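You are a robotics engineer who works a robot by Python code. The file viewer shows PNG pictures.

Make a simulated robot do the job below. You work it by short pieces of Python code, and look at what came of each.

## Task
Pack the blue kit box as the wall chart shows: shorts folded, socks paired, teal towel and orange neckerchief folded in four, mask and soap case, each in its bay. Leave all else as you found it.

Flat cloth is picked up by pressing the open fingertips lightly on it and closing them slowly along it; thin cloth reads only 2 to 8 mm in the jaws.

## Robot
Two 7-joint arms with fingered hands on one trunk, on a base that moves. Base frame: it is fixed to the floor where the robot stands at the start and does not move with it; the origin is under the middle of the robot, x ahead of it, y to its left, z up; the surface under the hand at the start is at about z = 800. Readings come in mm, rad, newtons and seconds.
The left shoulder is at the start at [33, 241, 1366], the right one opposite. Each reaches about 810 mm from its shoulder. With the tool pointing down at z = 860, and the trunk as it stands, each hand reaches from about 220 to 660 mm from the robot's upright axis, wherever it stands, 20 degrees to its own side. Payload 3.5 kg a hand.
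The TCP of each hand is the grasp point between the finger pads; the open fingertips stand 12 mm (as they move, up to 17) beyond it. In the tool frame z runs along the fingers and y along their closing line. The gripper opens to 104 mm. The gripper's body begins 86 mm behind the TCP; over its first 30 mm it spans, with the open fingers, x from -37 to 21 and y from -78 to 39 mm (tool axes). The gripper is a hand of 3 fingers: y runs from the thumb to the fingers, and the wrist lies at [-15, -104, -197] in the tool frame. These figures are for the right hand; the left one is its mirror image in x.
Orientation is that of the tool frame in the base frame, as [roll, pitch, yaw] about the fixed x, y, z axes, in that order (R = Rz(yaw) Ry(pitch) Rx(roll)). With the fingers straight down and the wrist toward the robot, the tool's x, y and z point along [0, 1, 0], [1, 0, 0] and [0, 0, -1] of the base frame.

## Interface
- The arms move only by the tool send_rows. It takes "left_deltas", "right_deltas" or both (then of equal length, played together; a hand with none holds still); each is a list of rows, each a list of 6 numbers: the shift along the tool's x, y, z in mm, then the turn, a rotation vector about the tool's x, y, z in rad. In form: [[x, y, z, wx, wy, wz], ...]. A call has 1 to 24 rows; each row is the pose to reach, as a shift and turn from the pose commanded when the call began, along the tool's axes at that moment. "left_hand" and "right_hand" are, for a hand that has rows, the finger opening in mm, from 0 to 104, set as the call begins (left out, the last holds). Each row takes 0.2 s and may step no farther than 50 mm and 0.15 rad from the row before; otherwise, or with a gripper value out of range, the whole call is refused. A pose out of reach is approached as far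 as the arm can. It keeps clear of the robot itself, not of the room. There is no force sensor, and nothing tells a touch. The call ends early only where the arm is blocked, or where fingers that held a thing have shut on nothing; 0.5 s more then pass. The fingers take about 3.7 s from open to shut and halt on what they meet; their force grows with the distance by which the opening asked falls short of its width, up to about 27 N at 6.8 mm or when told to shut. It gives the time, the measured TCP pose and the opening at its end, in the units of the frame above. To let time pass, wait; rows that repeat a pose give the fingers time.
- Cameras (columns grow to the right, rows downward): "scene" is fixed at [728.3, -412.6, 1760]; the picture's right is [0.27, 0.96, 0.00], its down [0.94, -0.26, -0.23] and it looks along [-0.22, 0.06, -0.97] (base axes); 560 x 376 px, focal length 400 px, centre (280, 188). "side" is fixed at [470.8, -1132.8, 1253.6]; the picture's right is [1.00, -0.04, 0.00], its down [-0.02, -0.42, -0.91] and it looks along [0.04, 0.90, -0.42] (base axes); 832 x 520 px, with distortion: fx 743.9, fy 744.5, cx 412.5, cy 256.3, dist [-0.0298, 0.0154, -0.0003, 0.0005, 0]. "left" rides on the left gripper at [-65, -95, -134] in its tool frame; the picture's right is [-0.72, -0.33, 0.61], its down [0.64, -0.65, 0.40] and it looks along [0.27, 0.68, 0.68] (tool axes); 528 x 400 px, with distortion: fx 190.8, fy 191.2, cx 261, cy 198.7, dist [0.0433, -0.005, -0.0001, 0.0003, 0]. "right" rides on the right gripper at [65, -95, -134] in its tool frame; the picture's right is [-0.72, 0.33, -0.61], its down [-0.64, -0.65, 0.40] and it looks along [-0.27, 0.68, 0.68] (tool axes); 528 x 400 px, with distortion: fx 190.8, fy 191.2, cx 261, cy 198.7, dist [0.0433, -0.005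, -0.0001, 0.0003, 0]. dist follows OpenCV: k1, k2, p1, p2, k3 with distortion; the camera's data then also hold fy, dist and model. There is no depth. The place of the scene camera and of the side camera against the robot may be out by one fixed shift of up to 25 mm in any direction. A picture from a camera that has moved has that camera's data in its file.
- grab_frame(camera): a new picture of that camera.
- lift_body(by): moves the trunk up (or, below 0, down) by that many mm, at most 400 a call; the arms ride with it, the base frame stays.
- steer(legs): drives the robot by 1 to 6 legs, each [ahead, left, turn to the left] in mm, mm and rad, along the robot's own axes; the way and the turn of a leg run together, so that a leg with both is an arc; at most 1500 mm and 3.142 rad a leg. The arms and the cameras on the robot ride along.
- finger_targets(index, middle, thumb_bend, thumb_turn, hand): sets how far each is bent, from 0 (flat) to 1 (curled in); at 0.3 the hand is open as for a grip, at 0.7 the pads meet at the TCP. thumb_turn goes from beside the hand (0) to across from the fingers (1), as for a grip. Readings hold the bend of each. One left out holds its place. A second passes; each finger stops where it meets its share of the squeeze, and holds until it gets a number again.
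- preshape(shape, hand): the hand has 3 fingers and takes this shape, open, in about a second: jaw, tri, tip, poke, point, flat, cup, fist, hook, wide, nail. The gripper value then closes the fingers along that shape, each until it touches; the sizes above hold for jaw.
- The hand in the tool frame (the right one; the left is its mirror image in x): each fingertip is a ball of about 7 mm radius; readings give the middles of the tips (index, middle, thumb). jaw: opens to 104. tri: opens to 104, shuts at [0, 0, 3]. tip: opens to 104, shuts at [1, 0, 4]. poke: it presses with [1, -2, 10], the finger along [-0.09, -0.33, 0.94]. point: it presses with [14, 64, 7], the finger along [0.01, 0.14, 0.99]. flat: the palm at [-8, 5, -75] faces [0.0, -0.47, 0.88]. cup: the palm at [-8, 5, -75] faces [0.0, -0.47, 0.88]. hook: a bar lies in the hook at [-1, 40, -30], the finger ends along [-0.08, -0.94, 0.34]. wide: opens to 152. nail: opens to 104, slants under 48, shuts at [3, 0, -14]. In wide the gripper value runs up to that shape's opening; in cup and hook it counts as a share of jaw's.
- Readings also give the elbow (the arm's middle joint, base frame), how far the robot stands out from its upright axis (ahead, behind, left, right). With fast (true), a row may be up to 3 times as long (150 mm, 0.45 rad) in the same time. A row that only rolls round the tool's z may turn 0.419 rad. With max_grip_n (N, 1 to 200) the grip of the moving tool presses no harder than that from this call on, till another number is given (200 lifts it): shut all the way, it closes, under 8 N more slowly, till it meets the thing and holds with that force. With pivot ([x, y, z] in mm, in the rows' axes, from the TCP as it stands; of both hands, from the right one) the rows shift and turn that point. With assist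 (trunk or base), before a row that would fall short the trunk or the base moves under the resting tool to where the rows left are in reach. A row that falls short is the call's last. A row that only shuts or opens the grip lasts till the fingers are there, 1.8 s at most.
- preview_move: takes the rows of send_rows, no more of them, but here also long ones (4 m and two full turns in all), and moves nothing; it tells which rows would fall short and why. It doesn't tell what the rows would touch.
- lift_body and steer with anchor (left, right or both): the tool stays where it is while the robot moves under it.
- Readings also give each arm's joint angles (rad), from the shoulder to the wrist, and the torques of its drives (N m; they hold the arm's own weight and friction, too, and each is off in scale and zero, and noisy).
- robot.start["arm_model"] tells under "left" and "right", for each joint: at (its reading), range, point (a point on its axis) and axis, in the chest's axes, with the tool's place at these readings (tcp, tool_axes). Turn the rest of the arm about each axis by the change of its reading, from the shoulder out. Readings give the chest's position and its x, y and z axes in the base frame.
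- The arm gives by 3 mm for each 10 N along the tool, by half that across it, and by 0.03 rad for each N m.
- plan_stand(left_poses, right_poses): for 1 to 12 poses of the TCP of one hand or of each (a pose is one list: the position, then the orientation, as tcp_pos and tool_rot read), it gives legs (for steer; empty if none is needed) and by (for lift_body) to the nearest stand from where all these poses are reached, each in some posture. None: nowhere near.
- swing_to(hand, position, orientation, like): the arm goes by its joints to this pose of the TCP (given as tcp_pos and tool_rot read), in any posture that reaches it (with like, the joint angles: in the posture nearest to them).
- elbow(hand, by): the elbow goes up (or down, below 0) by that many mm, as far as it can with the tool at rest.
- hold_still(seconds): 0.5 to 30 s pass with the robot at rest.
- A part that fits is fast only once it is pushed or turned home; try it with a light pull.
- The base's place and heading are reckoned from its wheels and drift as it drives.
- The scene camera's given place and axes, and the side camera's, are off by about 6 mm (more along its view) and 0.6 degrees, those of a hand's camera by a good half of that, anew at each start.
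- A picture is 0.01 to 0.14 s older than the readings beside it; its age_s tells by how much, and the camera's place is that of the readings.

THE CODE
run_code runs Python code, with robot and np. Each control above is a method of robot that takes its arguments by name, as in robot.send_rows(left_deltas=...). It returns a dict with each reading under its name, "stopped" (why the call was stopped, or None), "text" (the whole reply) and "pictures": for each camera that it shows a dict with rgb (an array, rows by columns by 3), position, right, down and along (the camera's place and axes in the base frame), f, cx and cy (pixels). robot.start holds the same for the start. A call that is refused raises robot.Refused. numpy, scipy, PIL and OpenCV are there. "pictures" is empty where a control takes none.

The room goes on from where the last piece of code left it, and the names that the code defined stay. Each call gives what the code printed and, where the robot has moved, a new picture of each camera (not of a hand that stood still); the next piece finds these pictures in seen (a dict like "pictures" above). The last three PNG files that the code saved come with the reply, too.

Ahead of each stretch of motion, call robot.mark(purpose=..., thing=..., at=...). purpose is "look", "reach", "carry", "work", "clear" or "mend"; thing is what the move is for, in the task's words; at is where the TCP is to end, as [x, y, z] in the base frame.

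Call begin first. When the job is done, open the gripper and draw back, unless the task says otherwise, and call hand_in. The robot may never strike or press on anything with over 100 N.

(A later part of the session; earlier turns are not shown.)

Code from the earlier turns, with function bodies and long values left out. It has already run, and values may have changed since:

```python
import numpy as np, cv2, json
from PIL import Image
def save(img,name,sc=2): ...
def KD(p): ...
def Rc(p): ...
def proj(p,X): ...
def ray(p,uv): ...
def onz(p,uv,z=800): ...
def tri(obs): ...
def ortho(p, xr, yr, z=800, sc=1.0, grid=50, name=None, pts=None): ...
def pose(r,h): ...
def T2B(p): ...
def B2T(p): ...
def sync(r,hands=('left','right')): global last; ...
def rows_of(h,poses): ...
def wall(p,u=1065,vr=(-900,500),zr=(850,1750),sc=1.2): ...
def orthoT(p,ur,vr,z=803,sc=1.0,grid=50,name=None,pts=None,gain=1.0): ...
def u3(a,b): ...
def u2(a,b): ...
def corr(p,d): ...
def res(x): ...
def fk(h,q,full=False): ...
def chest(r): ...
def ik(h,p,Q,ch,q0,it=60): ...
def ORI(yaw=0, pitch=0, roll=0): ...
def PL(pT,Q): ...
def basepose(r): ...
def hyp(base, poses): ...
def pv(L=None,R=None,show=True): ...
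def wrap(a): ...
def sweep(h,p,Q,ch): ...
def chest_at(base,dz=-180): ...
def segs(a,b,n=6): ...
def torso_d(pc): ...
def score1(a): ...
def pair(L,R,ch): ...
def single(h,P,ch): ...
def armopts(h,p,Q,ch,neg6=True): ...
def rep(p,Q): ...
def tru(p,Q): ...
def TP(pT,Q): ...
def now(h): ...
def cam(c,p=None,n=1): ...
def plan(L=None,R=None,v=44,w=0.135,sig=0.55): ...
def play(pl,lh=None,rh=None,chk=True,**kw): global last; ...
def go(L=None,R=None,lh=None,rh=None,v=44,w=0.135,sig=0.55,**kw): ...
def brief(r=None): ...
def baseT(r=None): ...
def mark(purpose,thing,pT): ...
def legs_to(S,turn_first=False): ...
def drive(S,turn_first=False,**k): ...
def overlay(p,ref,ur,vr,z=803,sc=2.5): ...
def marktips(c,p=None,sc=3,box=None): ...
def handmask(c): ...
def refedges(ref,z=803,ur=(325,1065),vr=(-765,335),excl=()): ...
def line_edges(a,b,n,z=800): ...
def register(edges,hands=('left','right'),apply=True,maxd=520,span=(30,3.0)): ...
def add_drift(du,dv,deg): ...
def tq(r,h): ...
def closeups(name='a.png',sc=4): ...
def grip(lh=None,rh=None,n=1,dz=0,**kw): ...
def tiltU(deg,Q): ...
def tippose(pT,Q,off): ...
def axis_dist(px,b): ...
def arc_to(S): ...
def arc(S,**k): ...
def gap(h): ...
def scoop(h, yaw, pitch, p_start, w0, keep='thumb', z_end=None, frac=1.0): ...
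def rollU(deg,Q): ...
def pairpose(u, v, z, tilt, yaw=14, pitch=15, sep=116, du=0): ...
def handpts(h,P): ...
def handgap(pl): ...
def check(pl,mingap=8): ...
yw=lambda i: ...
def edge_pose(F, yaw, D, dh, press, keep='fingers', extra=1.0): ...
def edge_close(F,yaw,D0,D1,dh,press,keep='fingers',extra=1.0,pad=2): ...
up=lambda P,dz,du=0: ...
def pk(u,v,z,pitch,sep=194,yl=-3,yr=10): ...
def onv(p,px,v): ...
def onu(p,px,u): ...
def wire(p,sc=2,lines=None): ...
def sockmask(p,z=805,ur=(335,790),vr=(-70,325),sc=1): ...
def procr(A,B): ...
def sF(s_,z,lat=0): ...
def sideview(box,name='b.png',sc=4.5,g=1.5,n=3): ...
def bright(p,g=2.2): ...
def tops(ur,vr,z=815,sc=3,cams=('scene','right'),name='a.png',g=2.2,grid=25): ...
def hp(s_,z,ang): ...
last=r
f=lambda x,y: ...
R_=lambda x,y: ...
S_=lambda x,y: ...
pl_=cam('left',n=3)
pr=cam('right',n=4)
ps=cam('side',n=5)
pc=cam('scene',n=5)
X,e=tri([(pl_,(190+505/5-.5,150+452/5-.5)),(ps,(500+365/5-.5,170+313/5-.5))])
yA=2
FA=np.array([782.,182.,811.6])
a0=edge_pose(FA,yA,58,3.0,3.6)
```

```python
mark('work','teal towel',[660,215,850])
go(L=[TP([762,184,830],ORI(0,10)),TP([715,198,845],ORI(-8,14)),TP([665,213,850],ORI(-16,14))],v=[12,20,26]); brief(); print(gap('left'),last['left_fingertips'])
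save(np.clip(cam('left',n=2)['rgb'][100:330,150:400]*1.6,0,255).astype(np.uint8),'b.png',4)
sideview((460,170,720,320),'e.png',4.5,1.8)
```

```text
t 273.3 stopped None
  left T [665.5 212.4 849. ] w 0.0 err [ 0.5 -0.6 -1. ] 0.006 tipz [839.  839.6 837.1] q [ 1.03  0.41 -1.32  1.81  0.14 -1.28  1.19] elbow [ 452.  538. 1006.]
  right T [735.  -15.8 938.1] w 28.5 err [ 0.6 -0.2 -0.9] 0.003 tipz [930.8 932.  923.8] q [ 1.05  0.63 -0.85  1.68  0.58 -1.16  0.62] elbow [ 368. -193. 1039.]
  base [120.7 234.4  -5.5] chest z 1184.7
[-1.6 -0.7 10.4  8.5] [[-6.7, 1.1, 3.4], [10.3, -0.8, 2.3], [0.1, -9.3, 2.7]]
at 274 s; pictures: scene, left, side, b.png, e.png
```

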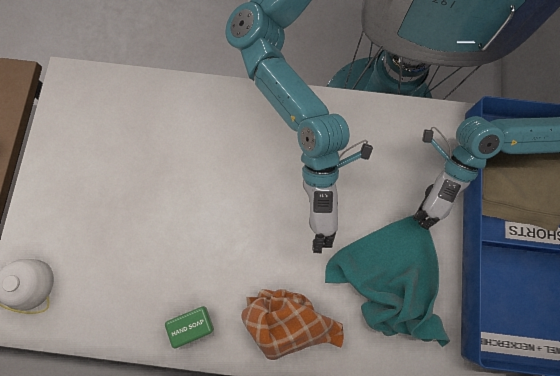

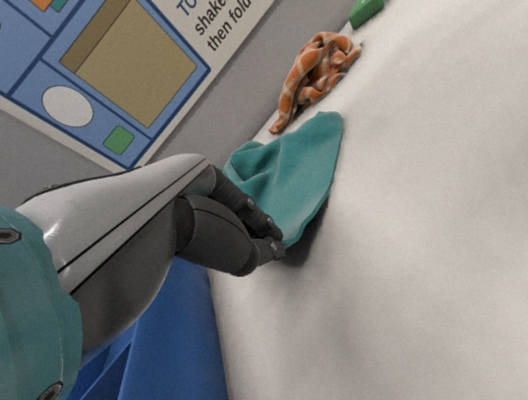

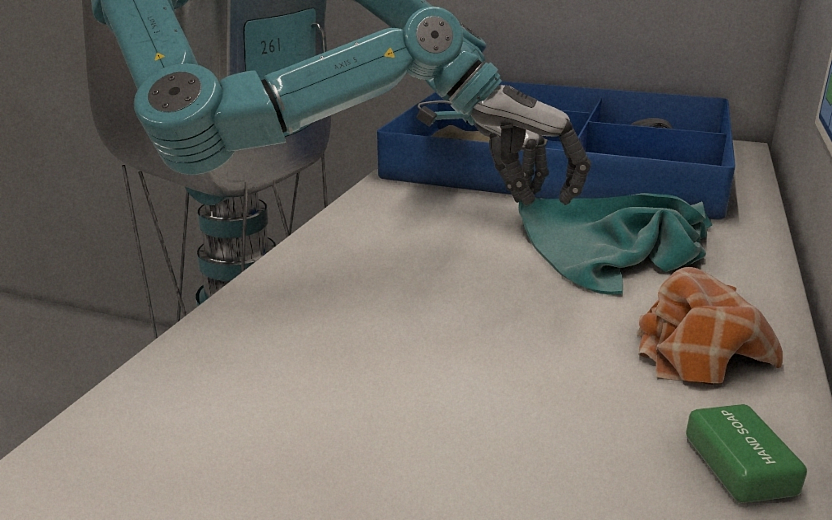

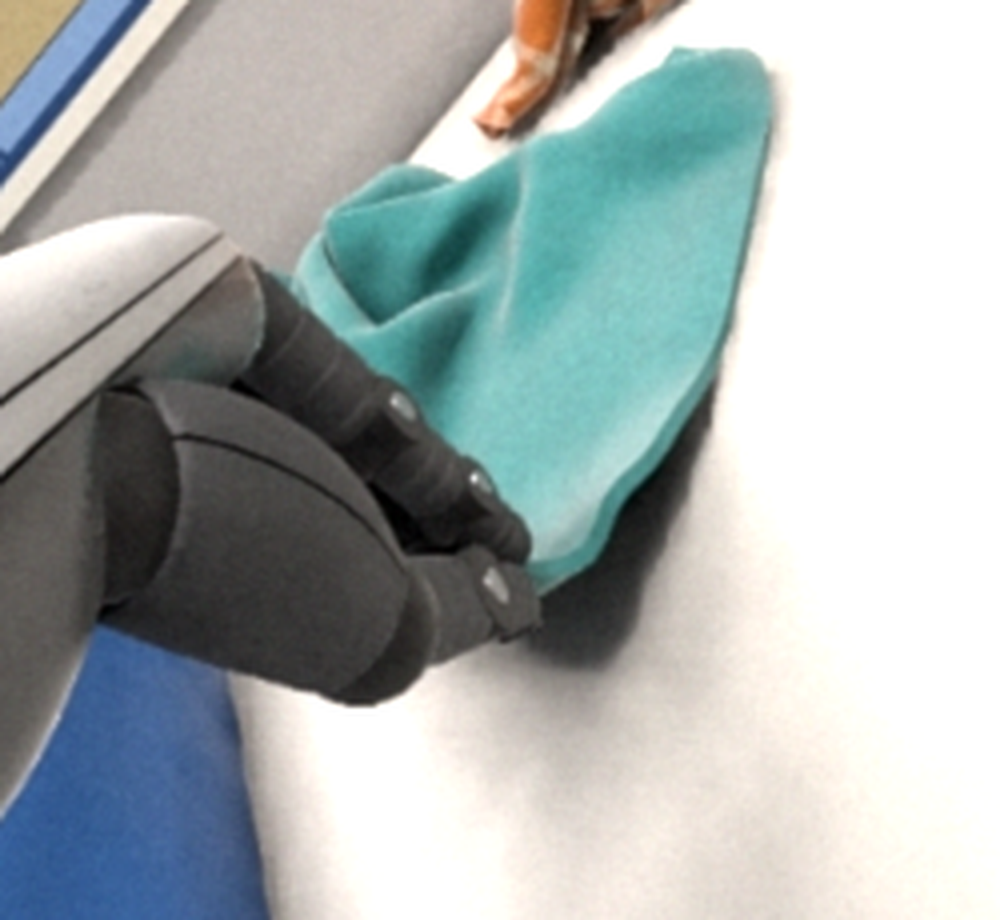

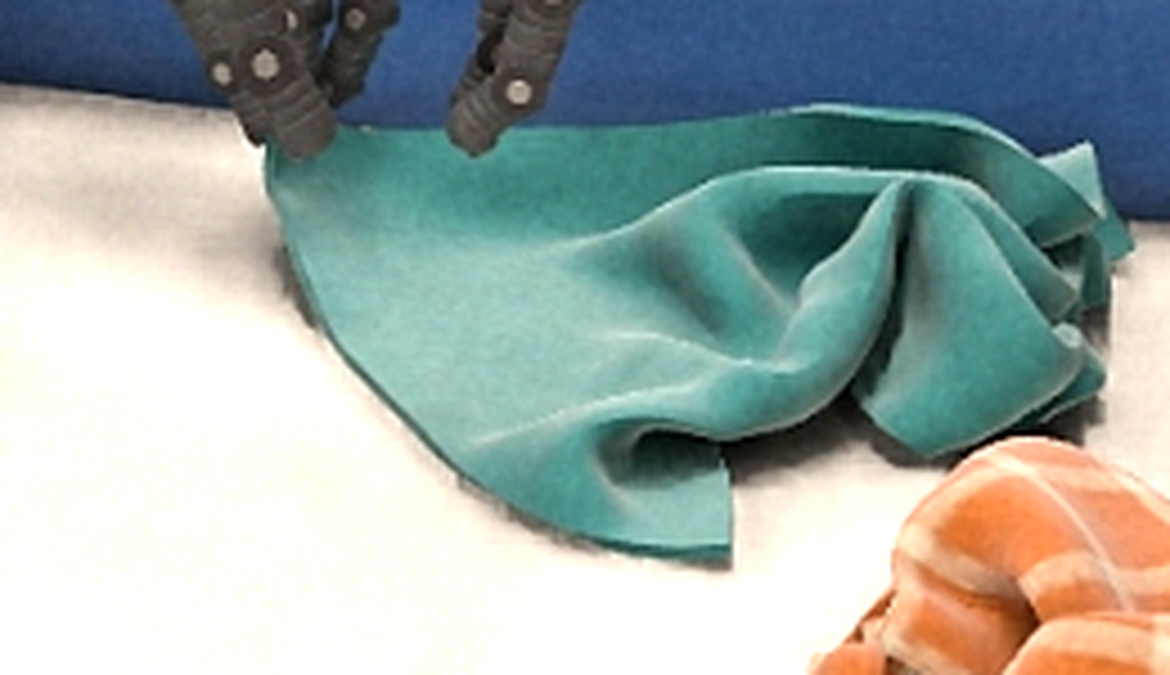

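```python
mark('work','teal towel',[560,228,845])
pl=plan([TP([615,222,848],ORI(-24,12)),TP([560,228,845],ORI(-30,10))],[TP([715,-10,925],ORI(22,8)),TP([700,0,905],ORI(42,5))],v=26); print(handgap(pl).round())
play(pl); brief(); print(gap('left'))
tops((500,960),(-40,330),z=806,sc=2.0,cams=('scene','right'),name='d.png',g=1.6)
sideview((440,170,720,320),'e.png',4.5,1.8)
```

```text
[157. 167. 178. 188. 195. 199. 200.]
t 275.7 stopped None
  left T [561.2 227.9 843.8] w 0.0 err [ 1.2 -0.1 -1.2] 0.002 tipz [833.6 834.4 832.5] q [ 0.99  0.58 -1.41  2.16  0.2  -1.29  1.13] elbow [ 431.  588. 1007.]
  right T [700.7   0.1 904.5] w 28.5 err [ 0.7  0.1 -0.5] 0.004 tipz [894.5 895.7 893. ] q [ 1.11  0.68 -0.9   1.48  1.25 -1.05 -0.26] elbow [ 367. -203. 1054.]
  base [120.7 234.4  -5.5] chest z 1184.9
[-1.3 -0.7 11.3  8.5]
at 276 s; pictures: scene, right, left, side, d.png, e.png
```

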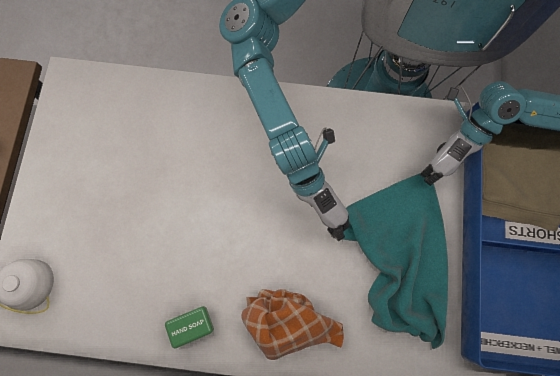

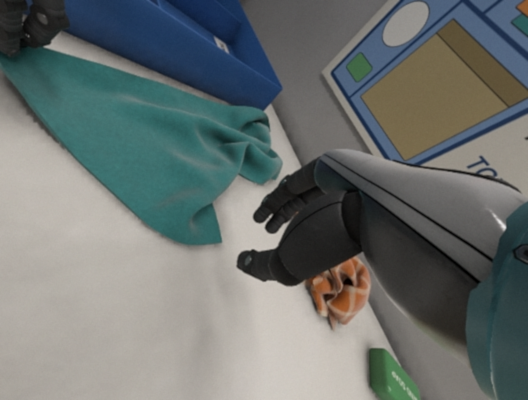

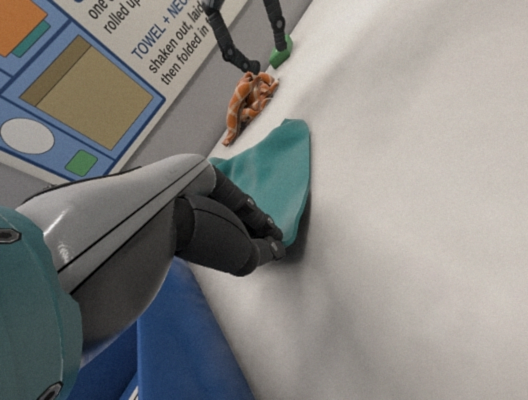

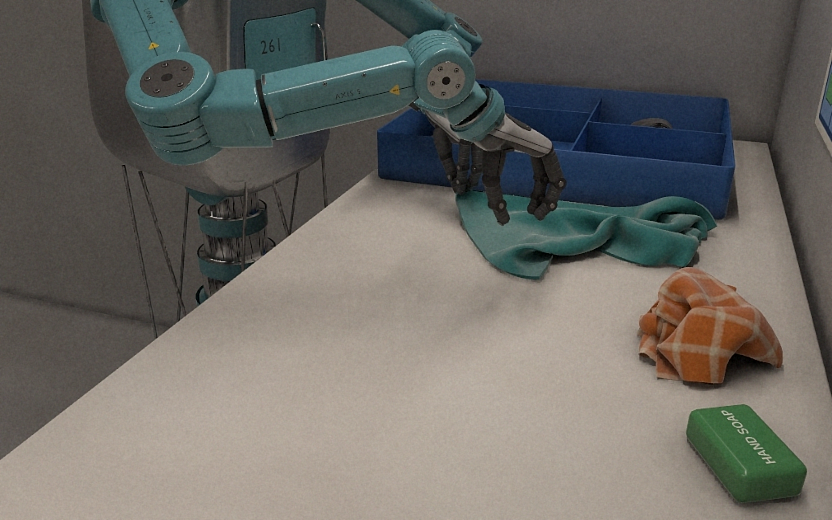

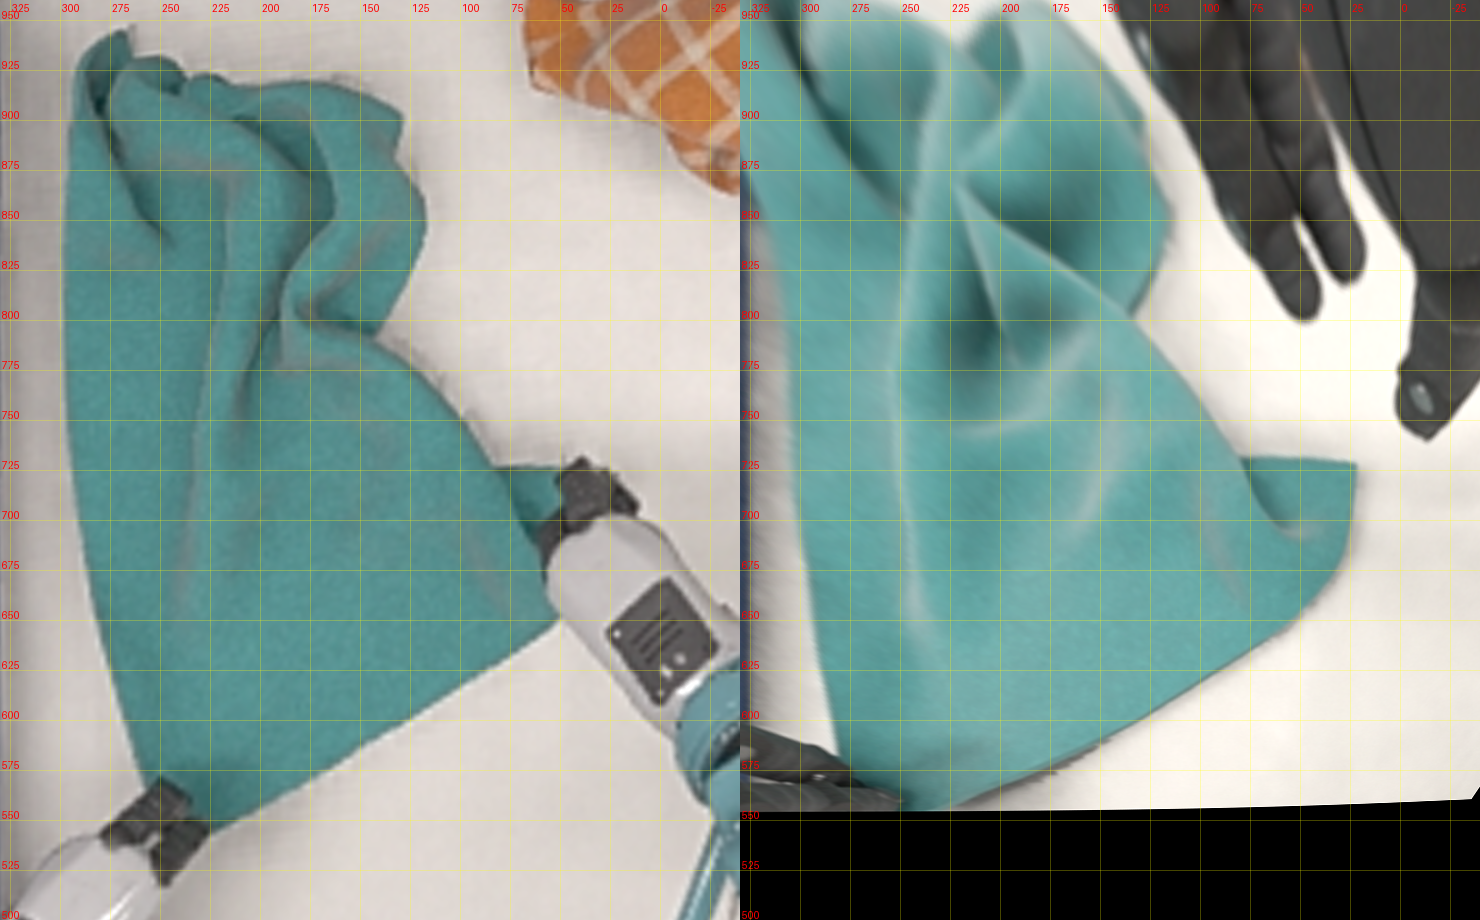

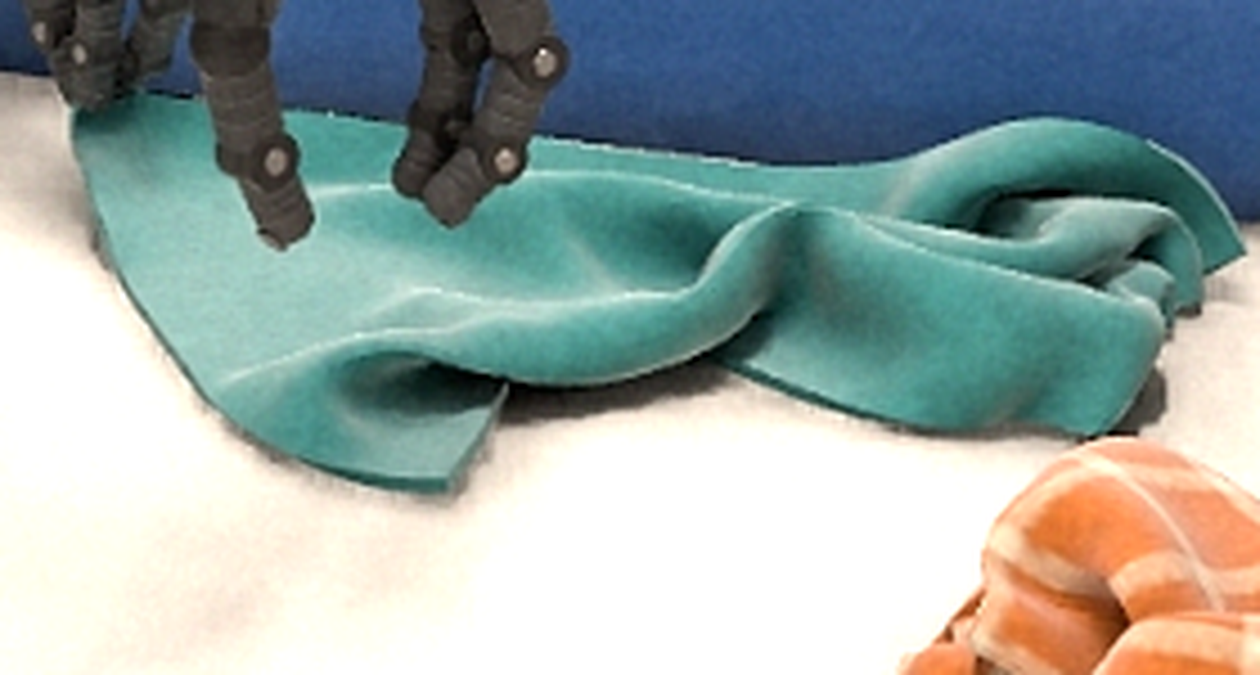

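```python
yB=78
FB=np.array([716.,55.,811.6]); b0=edge_pose(FB,yB,56,3.0,3.6)
mark('reach','teal towel',[710,28,812])
go(R=[up(b0,35),b0],rh=42,v=[26,13],sig=0.45); brief()
save(np.clip(cam('right',n=2)['rgb'][150:330,160:340]*1.6,0,255).astype(np.uint8),'a.png',4)
mark('work','teal towel',[714,45,812])
play({'right':edge_close(FB,yB,56,20,1.5,3.8)},rh=0); brief(); print(gap('right'),last['right_fingertips'])
save(np.clip(cam('right',n=2)['rgb'][150:330,160:340]*1.6,0,255).astype(np.uint8),'b.png',4)
sideview((440,170,660,320),'e.png',5,1.8)
```

```text
t 278.0 stopped None
  left T [560.9 227.9 844.4] w 0.0 err [ 0.9 -0.1 -0.6] 0.003 tipz [834.2 835.  833.1] q [ 0.99  0.58 -1.41  2.16  0.2  -1.29  1.13] elbow [ 431.  588. 1007.]
  right T [710.5  27.7 814. ] w 39.7 err [0.4 0.3 4.2] 0.004 tipz [804.9 804.6 801.2] q [ 1.2   0.3  -0.9   0.66  1.59 -1.27 -1.38] elbow [ 427. -106. 1051.]
  base [120.7 234.4  -5.5] chest z 1185.2
t 280.2 stopped None
  left T [561.2 227.9 844.1] w 0.0 err [ 1.2 -0.1 -0.9] 0.002 tipz [833.9 834.7 832.8] q [ 0.99  0.58 -1.41  2.16  0.2  -1.29  1.13] elbow [ 431.  588. 1007.]
  right T [715.9  46.  815.1] w 0.0 err [2.  1.1 4.4] 0.008 tipz [804.5 804.3 803.2] q [ 1.2   0.26 -0.89  0.64  1.59 -1.25 -1.39] elbow [ 431.  -94. 1052.]
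  base [120.8 234.4  -5.5] chest z 1185.0
[ 2.3  5.1 15.1 14.9] [[7.2, 2.2, 3.8], [-10.9, 2.0, 4.0], [1.1, -12.9, 3.8]]
at 280 s; pictures: scene, right, side, a.png, b.png, e.png
```

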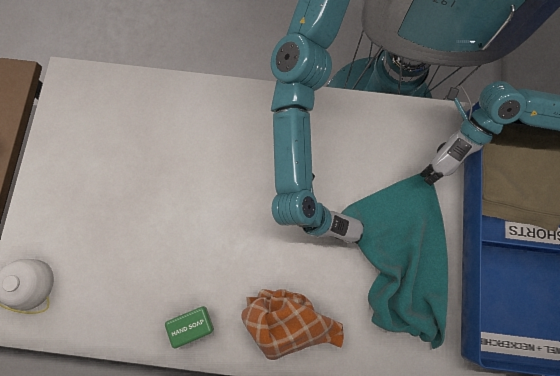

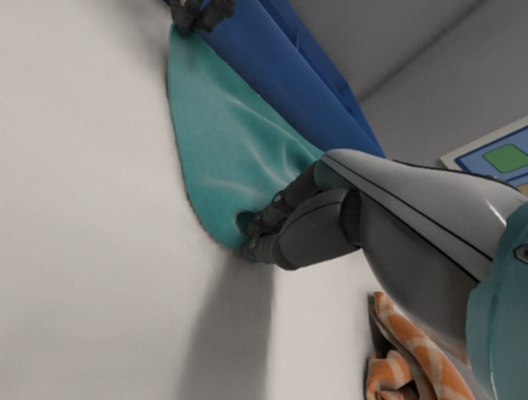

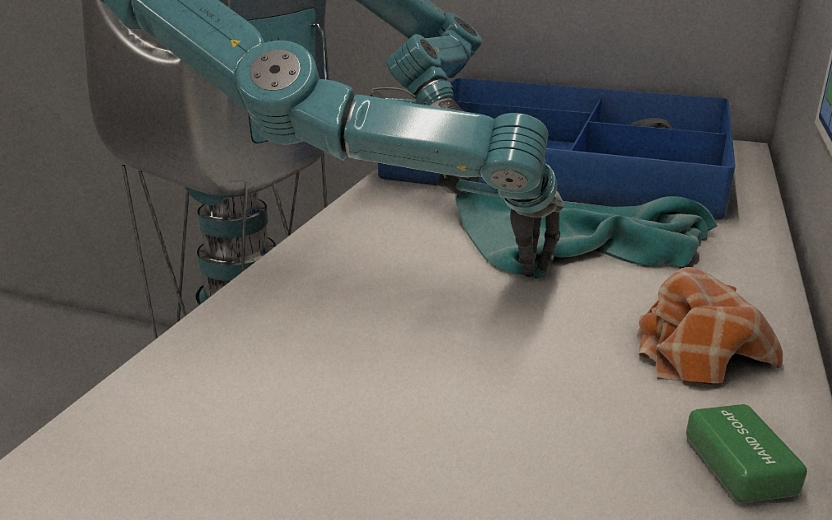

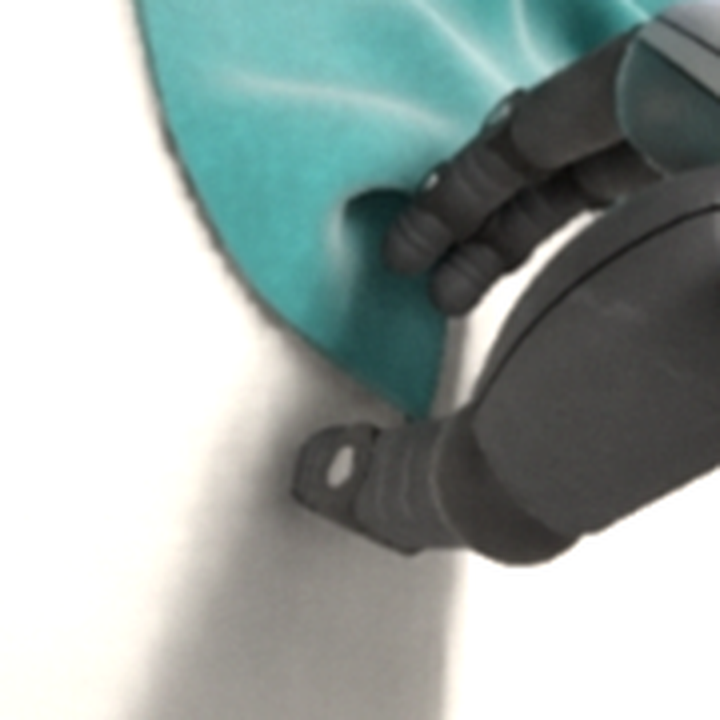

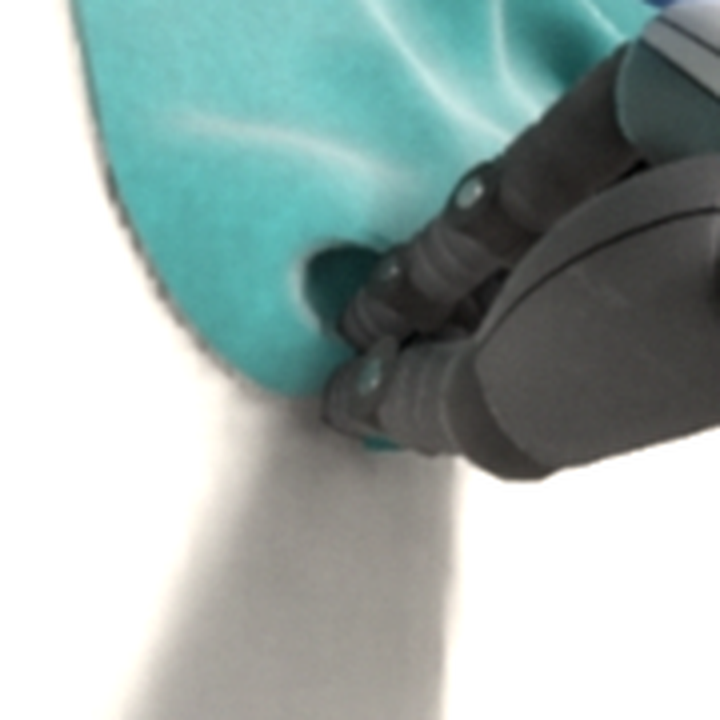

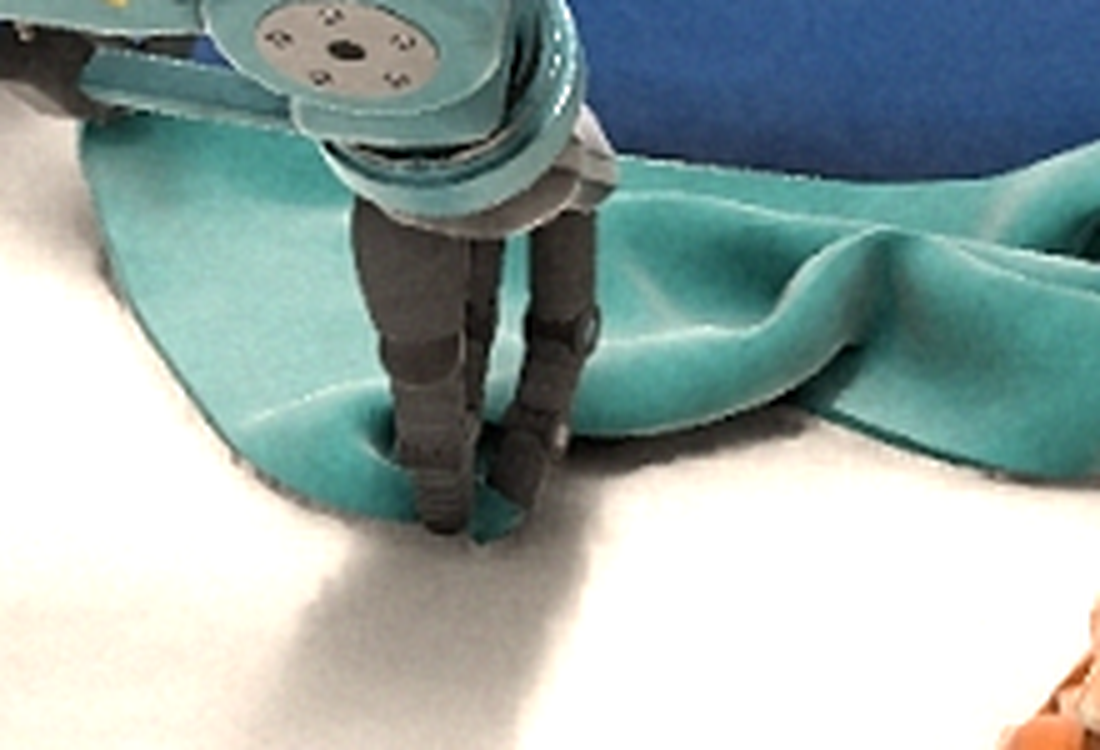

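```python
mark('work','teal towel',[640,-15,930])
pl=plan([TP([562,228,850],ORI(-30,10)),TP([580,230,885],ORI(-28,13)),TP([605,232,930],ORI(-25,18))],[TP([712,42,835],ORI(74,6)),TP([678,10,880],ORI(52,12)),TP([635,-15,930],ORI(30,18))],v=[12,24,30]); print(handgap(pl).round())
play(pl); brief(); print(gap('left'),gap('right'))
closeups('a.png',3.5)
sideview((400,80,720,320),'e.png',4,1.8)
```

```text
[161. 161. 161. 163. 167. 172. 177. 183. 189. 191.]
t 282.8 stopped None
  left T [605.7 231.4 929.5] w 0.0 err [ 0.7 -0.6 -0.5] 0.007 tipz [919.  920.1 917. ] q [ 1.1   0.58 -1.3   2.23  0.22 -1.39  1.15] elbow [ 451.  587. 1033.]
  right T [635.6 -15.5 930. ] w 0.0 err [ 0.6 -0.5  0. ] 0.004 tipz [919.5 918.6 915. ] q [ 0.78  0.97 -0.73  2.01  0.96 -0.81  0.21] elbow [ 274. -262. 1044.]
  base [120.7 234.4  -5.5] chest z 1184.5
[-2.1 -0.7 10.4  8.5] [-0.   3.  12.2 12.3]
at 283 s; pictures: scene, right, left, side, a.png, e.png
```

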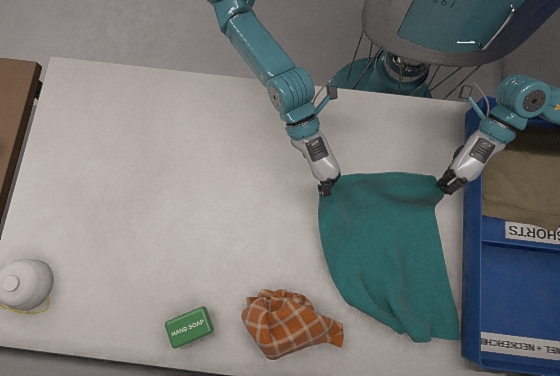

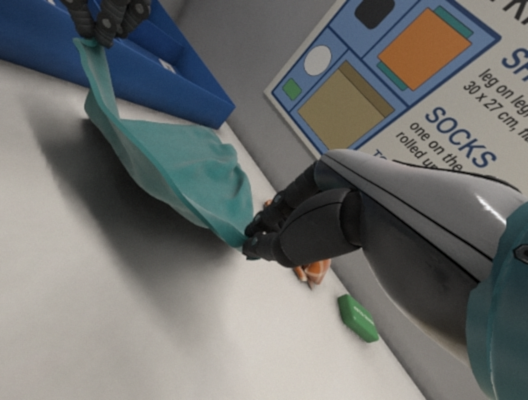

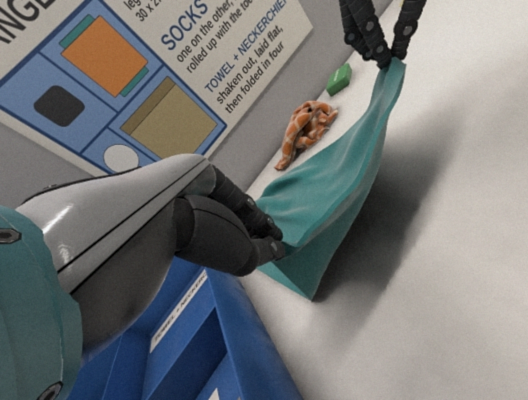

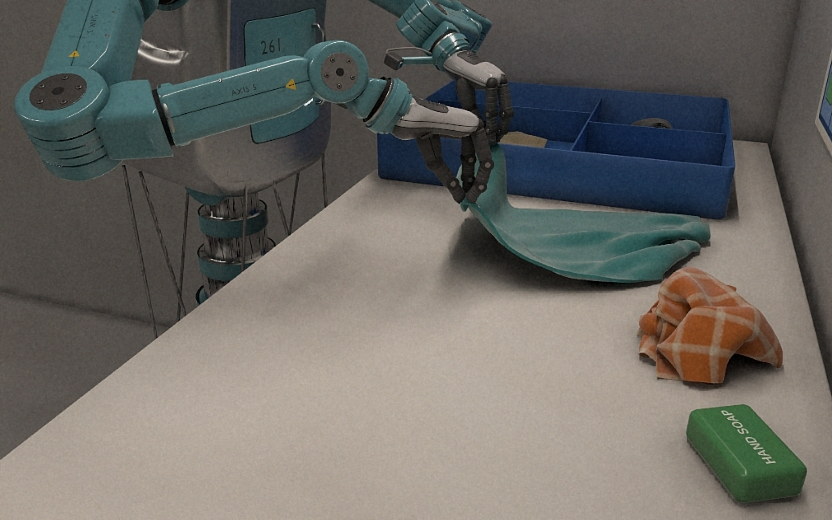

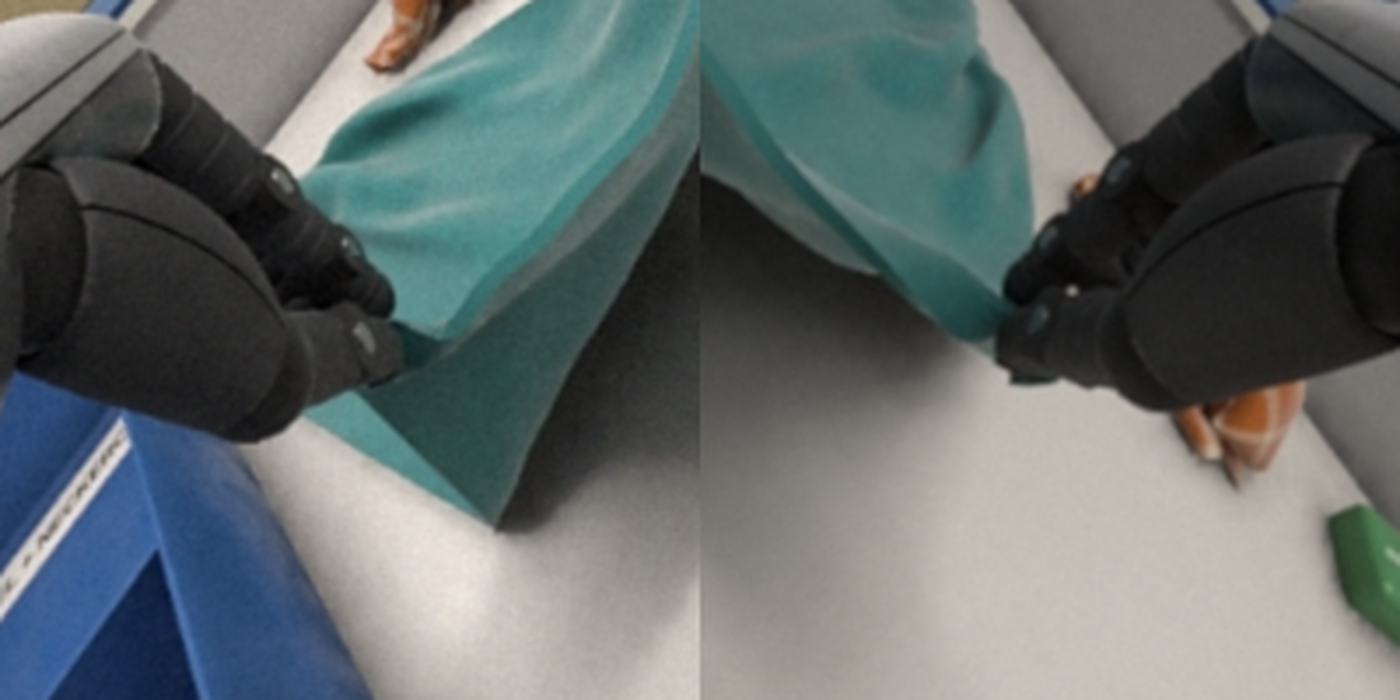

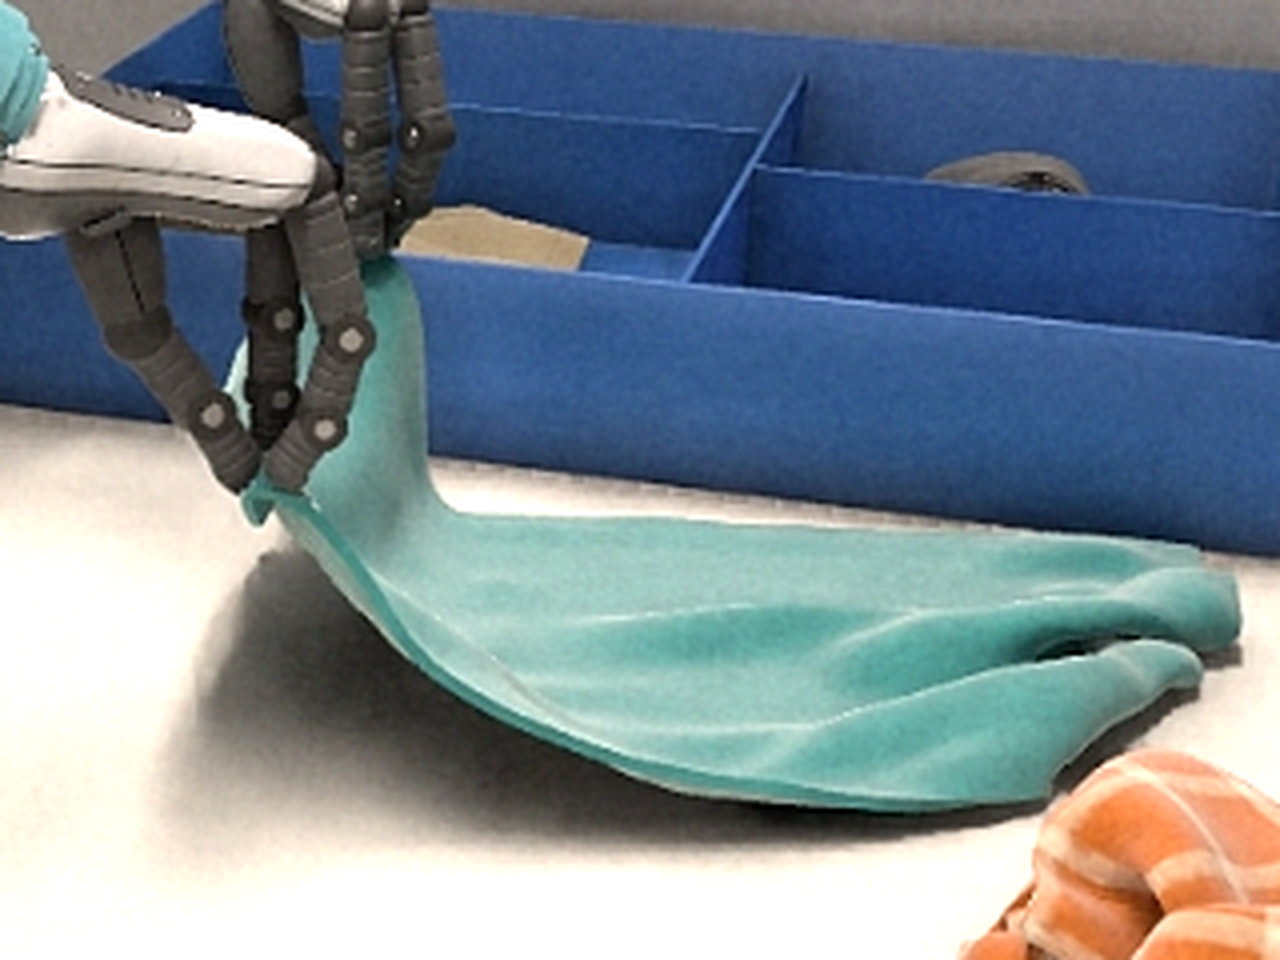

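```python
S=tuple(baseT())
for dz in(-110,-182,-230):
    ch=chest_at(S,dz); print('dz',dz)
    for nm,L,R in [('near440',TP([440,250,814],ORI(-45,0)),TP([440,-15,814],ORI(25,0))),
                   ('near420',TP([420,250,814],ORI(-55,-8)),TP([420,-15,814],ORI(25,-5))),
                   ('near400',TP([400,250,814],ORI(-60,-12)),TP([400,-15,814],ORI(25,-10))),
                   ('far800',TP([800,250,822],ORI(-15,5)),TP([800,-15,822],ORI(10,10))),
                   ('far820',TP([820,250,822],ORI(-15,12)),TP([820,-15,822],ORI(10,18))),
                   ('far840',TP([840,250,822],ORI(-15,20)),TP([840,-15,822],ORI(10,25))),
                   ('high',TP([700,250,1280],ORI(-20,35)),TP([700,-15,1280],ORI(20,35))),
                   ('high2',TP([800,250,1250],ORI(-20,35)),TP([800,-15,1250],ORI(20,35)))]:
        s=pair(L,R,ch); print('  ',nm,round(s[0]),s[1][2:] if s[0]>-900 else s[1])
```

```text
dz -110
   near440 20 (20, 65, 172)
   near420 15 (15, 57, 155)
   near400 2 (2, 50, 145)
   far800 20 (41, 20, 136)
   far820 -2 (27, -2, 143)
   far840 -999 (False, True)
   high 103 (103, 129, 199)
   high2 133 (133, 149, 199)
dz -182
   near440 5 (5, 15, 172)
   near420 1 (1, 7, 155)
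   near400 -999 (False, True)
   far800 108 (109, 108, 136)
   far820 87 (103, 87, 143)
   far840 67 (82, 67, 148)
   high 120 (120, 144, 199)
   high2 129 (129, 146, 199)
dz -230
   near440 -999 (True, True)
   near420 -999 (True, True)
   near400 -999 (True, True)
   far800 108 (116, 108, 136)
   far820 87 (103, 87, 143)
   far840 67 (82, 67, 148)
   high 131 (131, 157, 199)
   high2 125 (125, 142, 199)
at 283 s; pictures: none, as the robot has not moved
```

```python
for dz in(30,0,-30,-60):
    ch=chest_at(S,dz); print('dz',dz)
    for nm,L,R in [('near370',TP([370,250,816],ORI(-30,5)),TP([370,-15,816],ORI(20,5))),
                   ('near370b',TP([370,250,816],ORI(-45,0)),TP([370,-15,816],ORI(30,0))),
                   ('mid560',TP([570,250,1020],ORI(-25,15)),TP([570,-15,1020],ORI(20,15))),
                   ('mid700',TP([700,250,1000],ORI(-20,5)),TP([700,-15,1000],ORI(20,5))),
                   ('high2',TP([780,250,1250],ORI(-20,35)),TP([780,-15,1250],ORI(20,35)))]:
        s=pair(L,R,ch); print('  ',nm,round(s[0]),s[1])
```

```text
dz 30
   near370 13 (array([-0.27,  0.27, -0.79,  1.68, -0.48, -0.66,  0.68]), array([ 0.43,  0.93, -1.67,  1.73, -0.65, -0.61,  1.74]), 13, 155, 186)
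   near370b 34 (array([-0.16,  0.33, -0.83,  1.7 , -0.07, -0.7 ,  0.26]), array([ 0.5 ,  0.94, -1.68,  1.72, -0.38, -0.45,  1.4 ]), 34, 123, 171)
   mid560 106 (array([ 0.33,  0.42, -0.84,  1.98, -0.01, -1.1 ,  0.68]), array([ 1.12,  1.01, -1.74,  1.93,  0.12, -0.55,  1.3 ]), 106, 118, 192)
   mid700 116 (array([ 1.2 ,  0.39, -1.69,  1.33,  0.57, -0.8 ,  1.15]), array([ 1.23,  0.59, -1.69,  1.19,  1.09, -0.47,  0.42]), 116, 135, 166)
   high2 134 (array([ 1.49,  0.55, -1.58,  1.6 ,  0.29, -0.82,  1.35]), array([ 1.52,  0.75, -1.62,  1.4 ,  0.81, -0.29,  0.77]), 134, 149, 199)
dz 0
   near370 -7 (array([-0.48,  0.04, -0.49,  1.82, -0.29, -0.62,  0.12]), array([ 0.47,  1.01, -1.68,  1.88, -0.58, -0.66,  1.66]), -7, 127, 186)
   near370b 17 (array([ 0.02,  0.48, -1.08,  1.84, -0.12, -0.83,  0.57]), array([ 0.54,  1.02, -1.68,  1.87, -0.3 , -0.51,  1.32]), 17, 123, 171)
   mid560 87 (array([ 0.38,  0.43, -0.83,  2.08,  0.03, -1.21,  0.67]), array([ 1.36,  1.04, -1.93,  2.02,  0.14, -0.59,  1.38]), 87, 98, 192)
   mid700 121 (array([ 1.28,  0.43, -1.68,  1.44,  0.61, -0.87,  1.16]), array([ 1.3 ,  0.65, -1.69,  1.31,  1.07, -0.53,  0.49]), 121, 141, 166)
   high2 135 (array([ 1.57,  0.57, -1.57,  1.64,  0.37, -0.86,  1.31]), array([ 1.61,  0.77, -1.62,  1.45,  0.89, -0.34,  0.73]), 135, 151, 199)
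dz -30
   near370 -23 (array([-0.5 ,  0.06, -0.51,  1.96, -0.3 , -0.71,  0.12]), array([ 0.78,  1.04, -2.02,  2.01, -0.57, -0.79,  1.78]), -23, 100, 186)
   near370b 3 (array([-0.04,  0.48, -1.  ,  1.97, -0.1 , -0.92,  0.47]), array([ 0.87,  1.05, -2.04,  2.  , -0.37, -0.61,  1.52]), 3, 102, 171)
   mid560 70 (array([ 0.16,  0.08, -0.48,  2.16, -0.03, -1.32,  0.18]), array([ 1.61,  1.05, -2.13,  2.11,  0.17, -0.61,  1.47]), 70, 81, 192)
   mid700 125 (array([ 1.35,  0.46, -1.68,  1.53,  0.65, -0.93,  1.16]), array([ 1.39,  0.7 , -1.7 ,  1.41,  1.07, -0.59,  0.53]), 125, 145, 166)
   high2 136 (array([ 1.65,  0.58, -1.56,  1.67,  0.45, -0.9 ,  1.27]), array([ 1.61,  0.79, -1.51,  1.48,  0.99, -0.44,  0.6 ]), 136, 153, 199)
dz -60
   near370 -36 (array([-0.48,  0.14, -0.6 ,  2.08, -0.35, -0.83,  0.22]), array([ 0.87,  1.1 , -2.07,  2.14, -0.53, -0.83,  1.72]), -36, 74, 186)
   near370b -11 (array([-0.43,  0.08, -0.49,  2.1 , -0.01, -0.99, -0.26]), array([ 0.97,  1.11, -2.09,  2.13, -0.31, -0.66,  1.47]), -11, 77, 171)
   mid560 55 (array([ 0.23,  0.07, -0.49,  2.24, -0.02, -1.45,  0.19]), array([ 1.76,  1.08, -2.18,  2.19,  0.27, -0.63,  1.42]), 55, 66, 192)
   mid700 128 (array([ 1.43,  0.49, -1.67,  1.61,  0.7 , -0.99,  1.17]), array([ 1.39,  0.74, -1.58,  1.5 ,  1.06, -0.7 ,  0.51]), 128, 149, 166)
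   high2 136 (array([ 1.73,  0.59, -1.54,  1.69,  0.54, -0.93,  1.23]), array([ 1.7 ,  0.8 , -1.51,  1.51,  1.06, -0.49,  0.57]), 136, 153, 199)
at 283 s; pictures: none, as the robot has not moved
```

```python
mark('work','teal towel',[720,-22,1295])
r=robot.lift_body(by=190); sync(r); brief(); print(gap('left'),gap('right'))
pl=plan([TP([660,236,1205],ORI(-25,24)),TP([720,238,1295],ORI(-25,30))],[TP([670,-19,1205],ORI(20,24)),TP([720,-22,1295],ORI(12,30))],v=32); print(handgap(pl).round())
play(pl); brief(); print(gap('left'),gap('right'))
closeups('a.png',3.5)
sideview((400,0,720,320),'e.png',3.2,1.8)
```

```text
t 285.9 stopped None
  left T [ 606.1  232.1 1117.7] w 0.0 err [0. 0. 0.] 0.0 tipz [1107.2 1108.3 1105.2] q [ 0.65  0.38 -0.85  2.08  0.17 -1.37  0.7 ] elbow [ 367.  544. 1150.]
  right T [ 635.7  -15.4 1118.1] w 0.0 err [0. 0. 0.] 0.0 tipz [1107.6 1106.7 1103.1] q [ 0.7   0.84 -0.68  1.83  1.02 -0.86  0.05] elbow [ 260. -234. 1219.]
  base [120.8 234.4  -5.5] chest z 1374.3
[-2.1 -0.7 10.4  8.5] [-0.   3.  12.2 12.3]
[193. 196. 201. 203. 200. 196. 193. 192.]
t 288.6 stopped None
  left T [ 720.2  238.2 1296.1] w 0.0 err [0.2 0.2 1.1] 0.007 tipz [1286.2 1286.6 1282.1] q [ 1.04  0.3  -0.65  1.8   0.4  -1.31  0.51] elbow [ 443.  516. 1237.]
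  right T [ 720.8  -21.9 1295.9] w 0.0 err [0.8 0.1 0.9] 0.005 tipz [1286.1 1285.3 1279.4] q [ 1.04  0.64 -0.6   1.75  0.7  -1.12  0.4 ] elbow [ 340. -196. 1260.]
  base [120.7 234.4  -5.5] chest z 1374.4
[-2.1 -0.7 10.4  8.5] [-0.   3.  12.2 12.3]
at 291 s; pictures: scene, right, left, side, a.png, e.png
```

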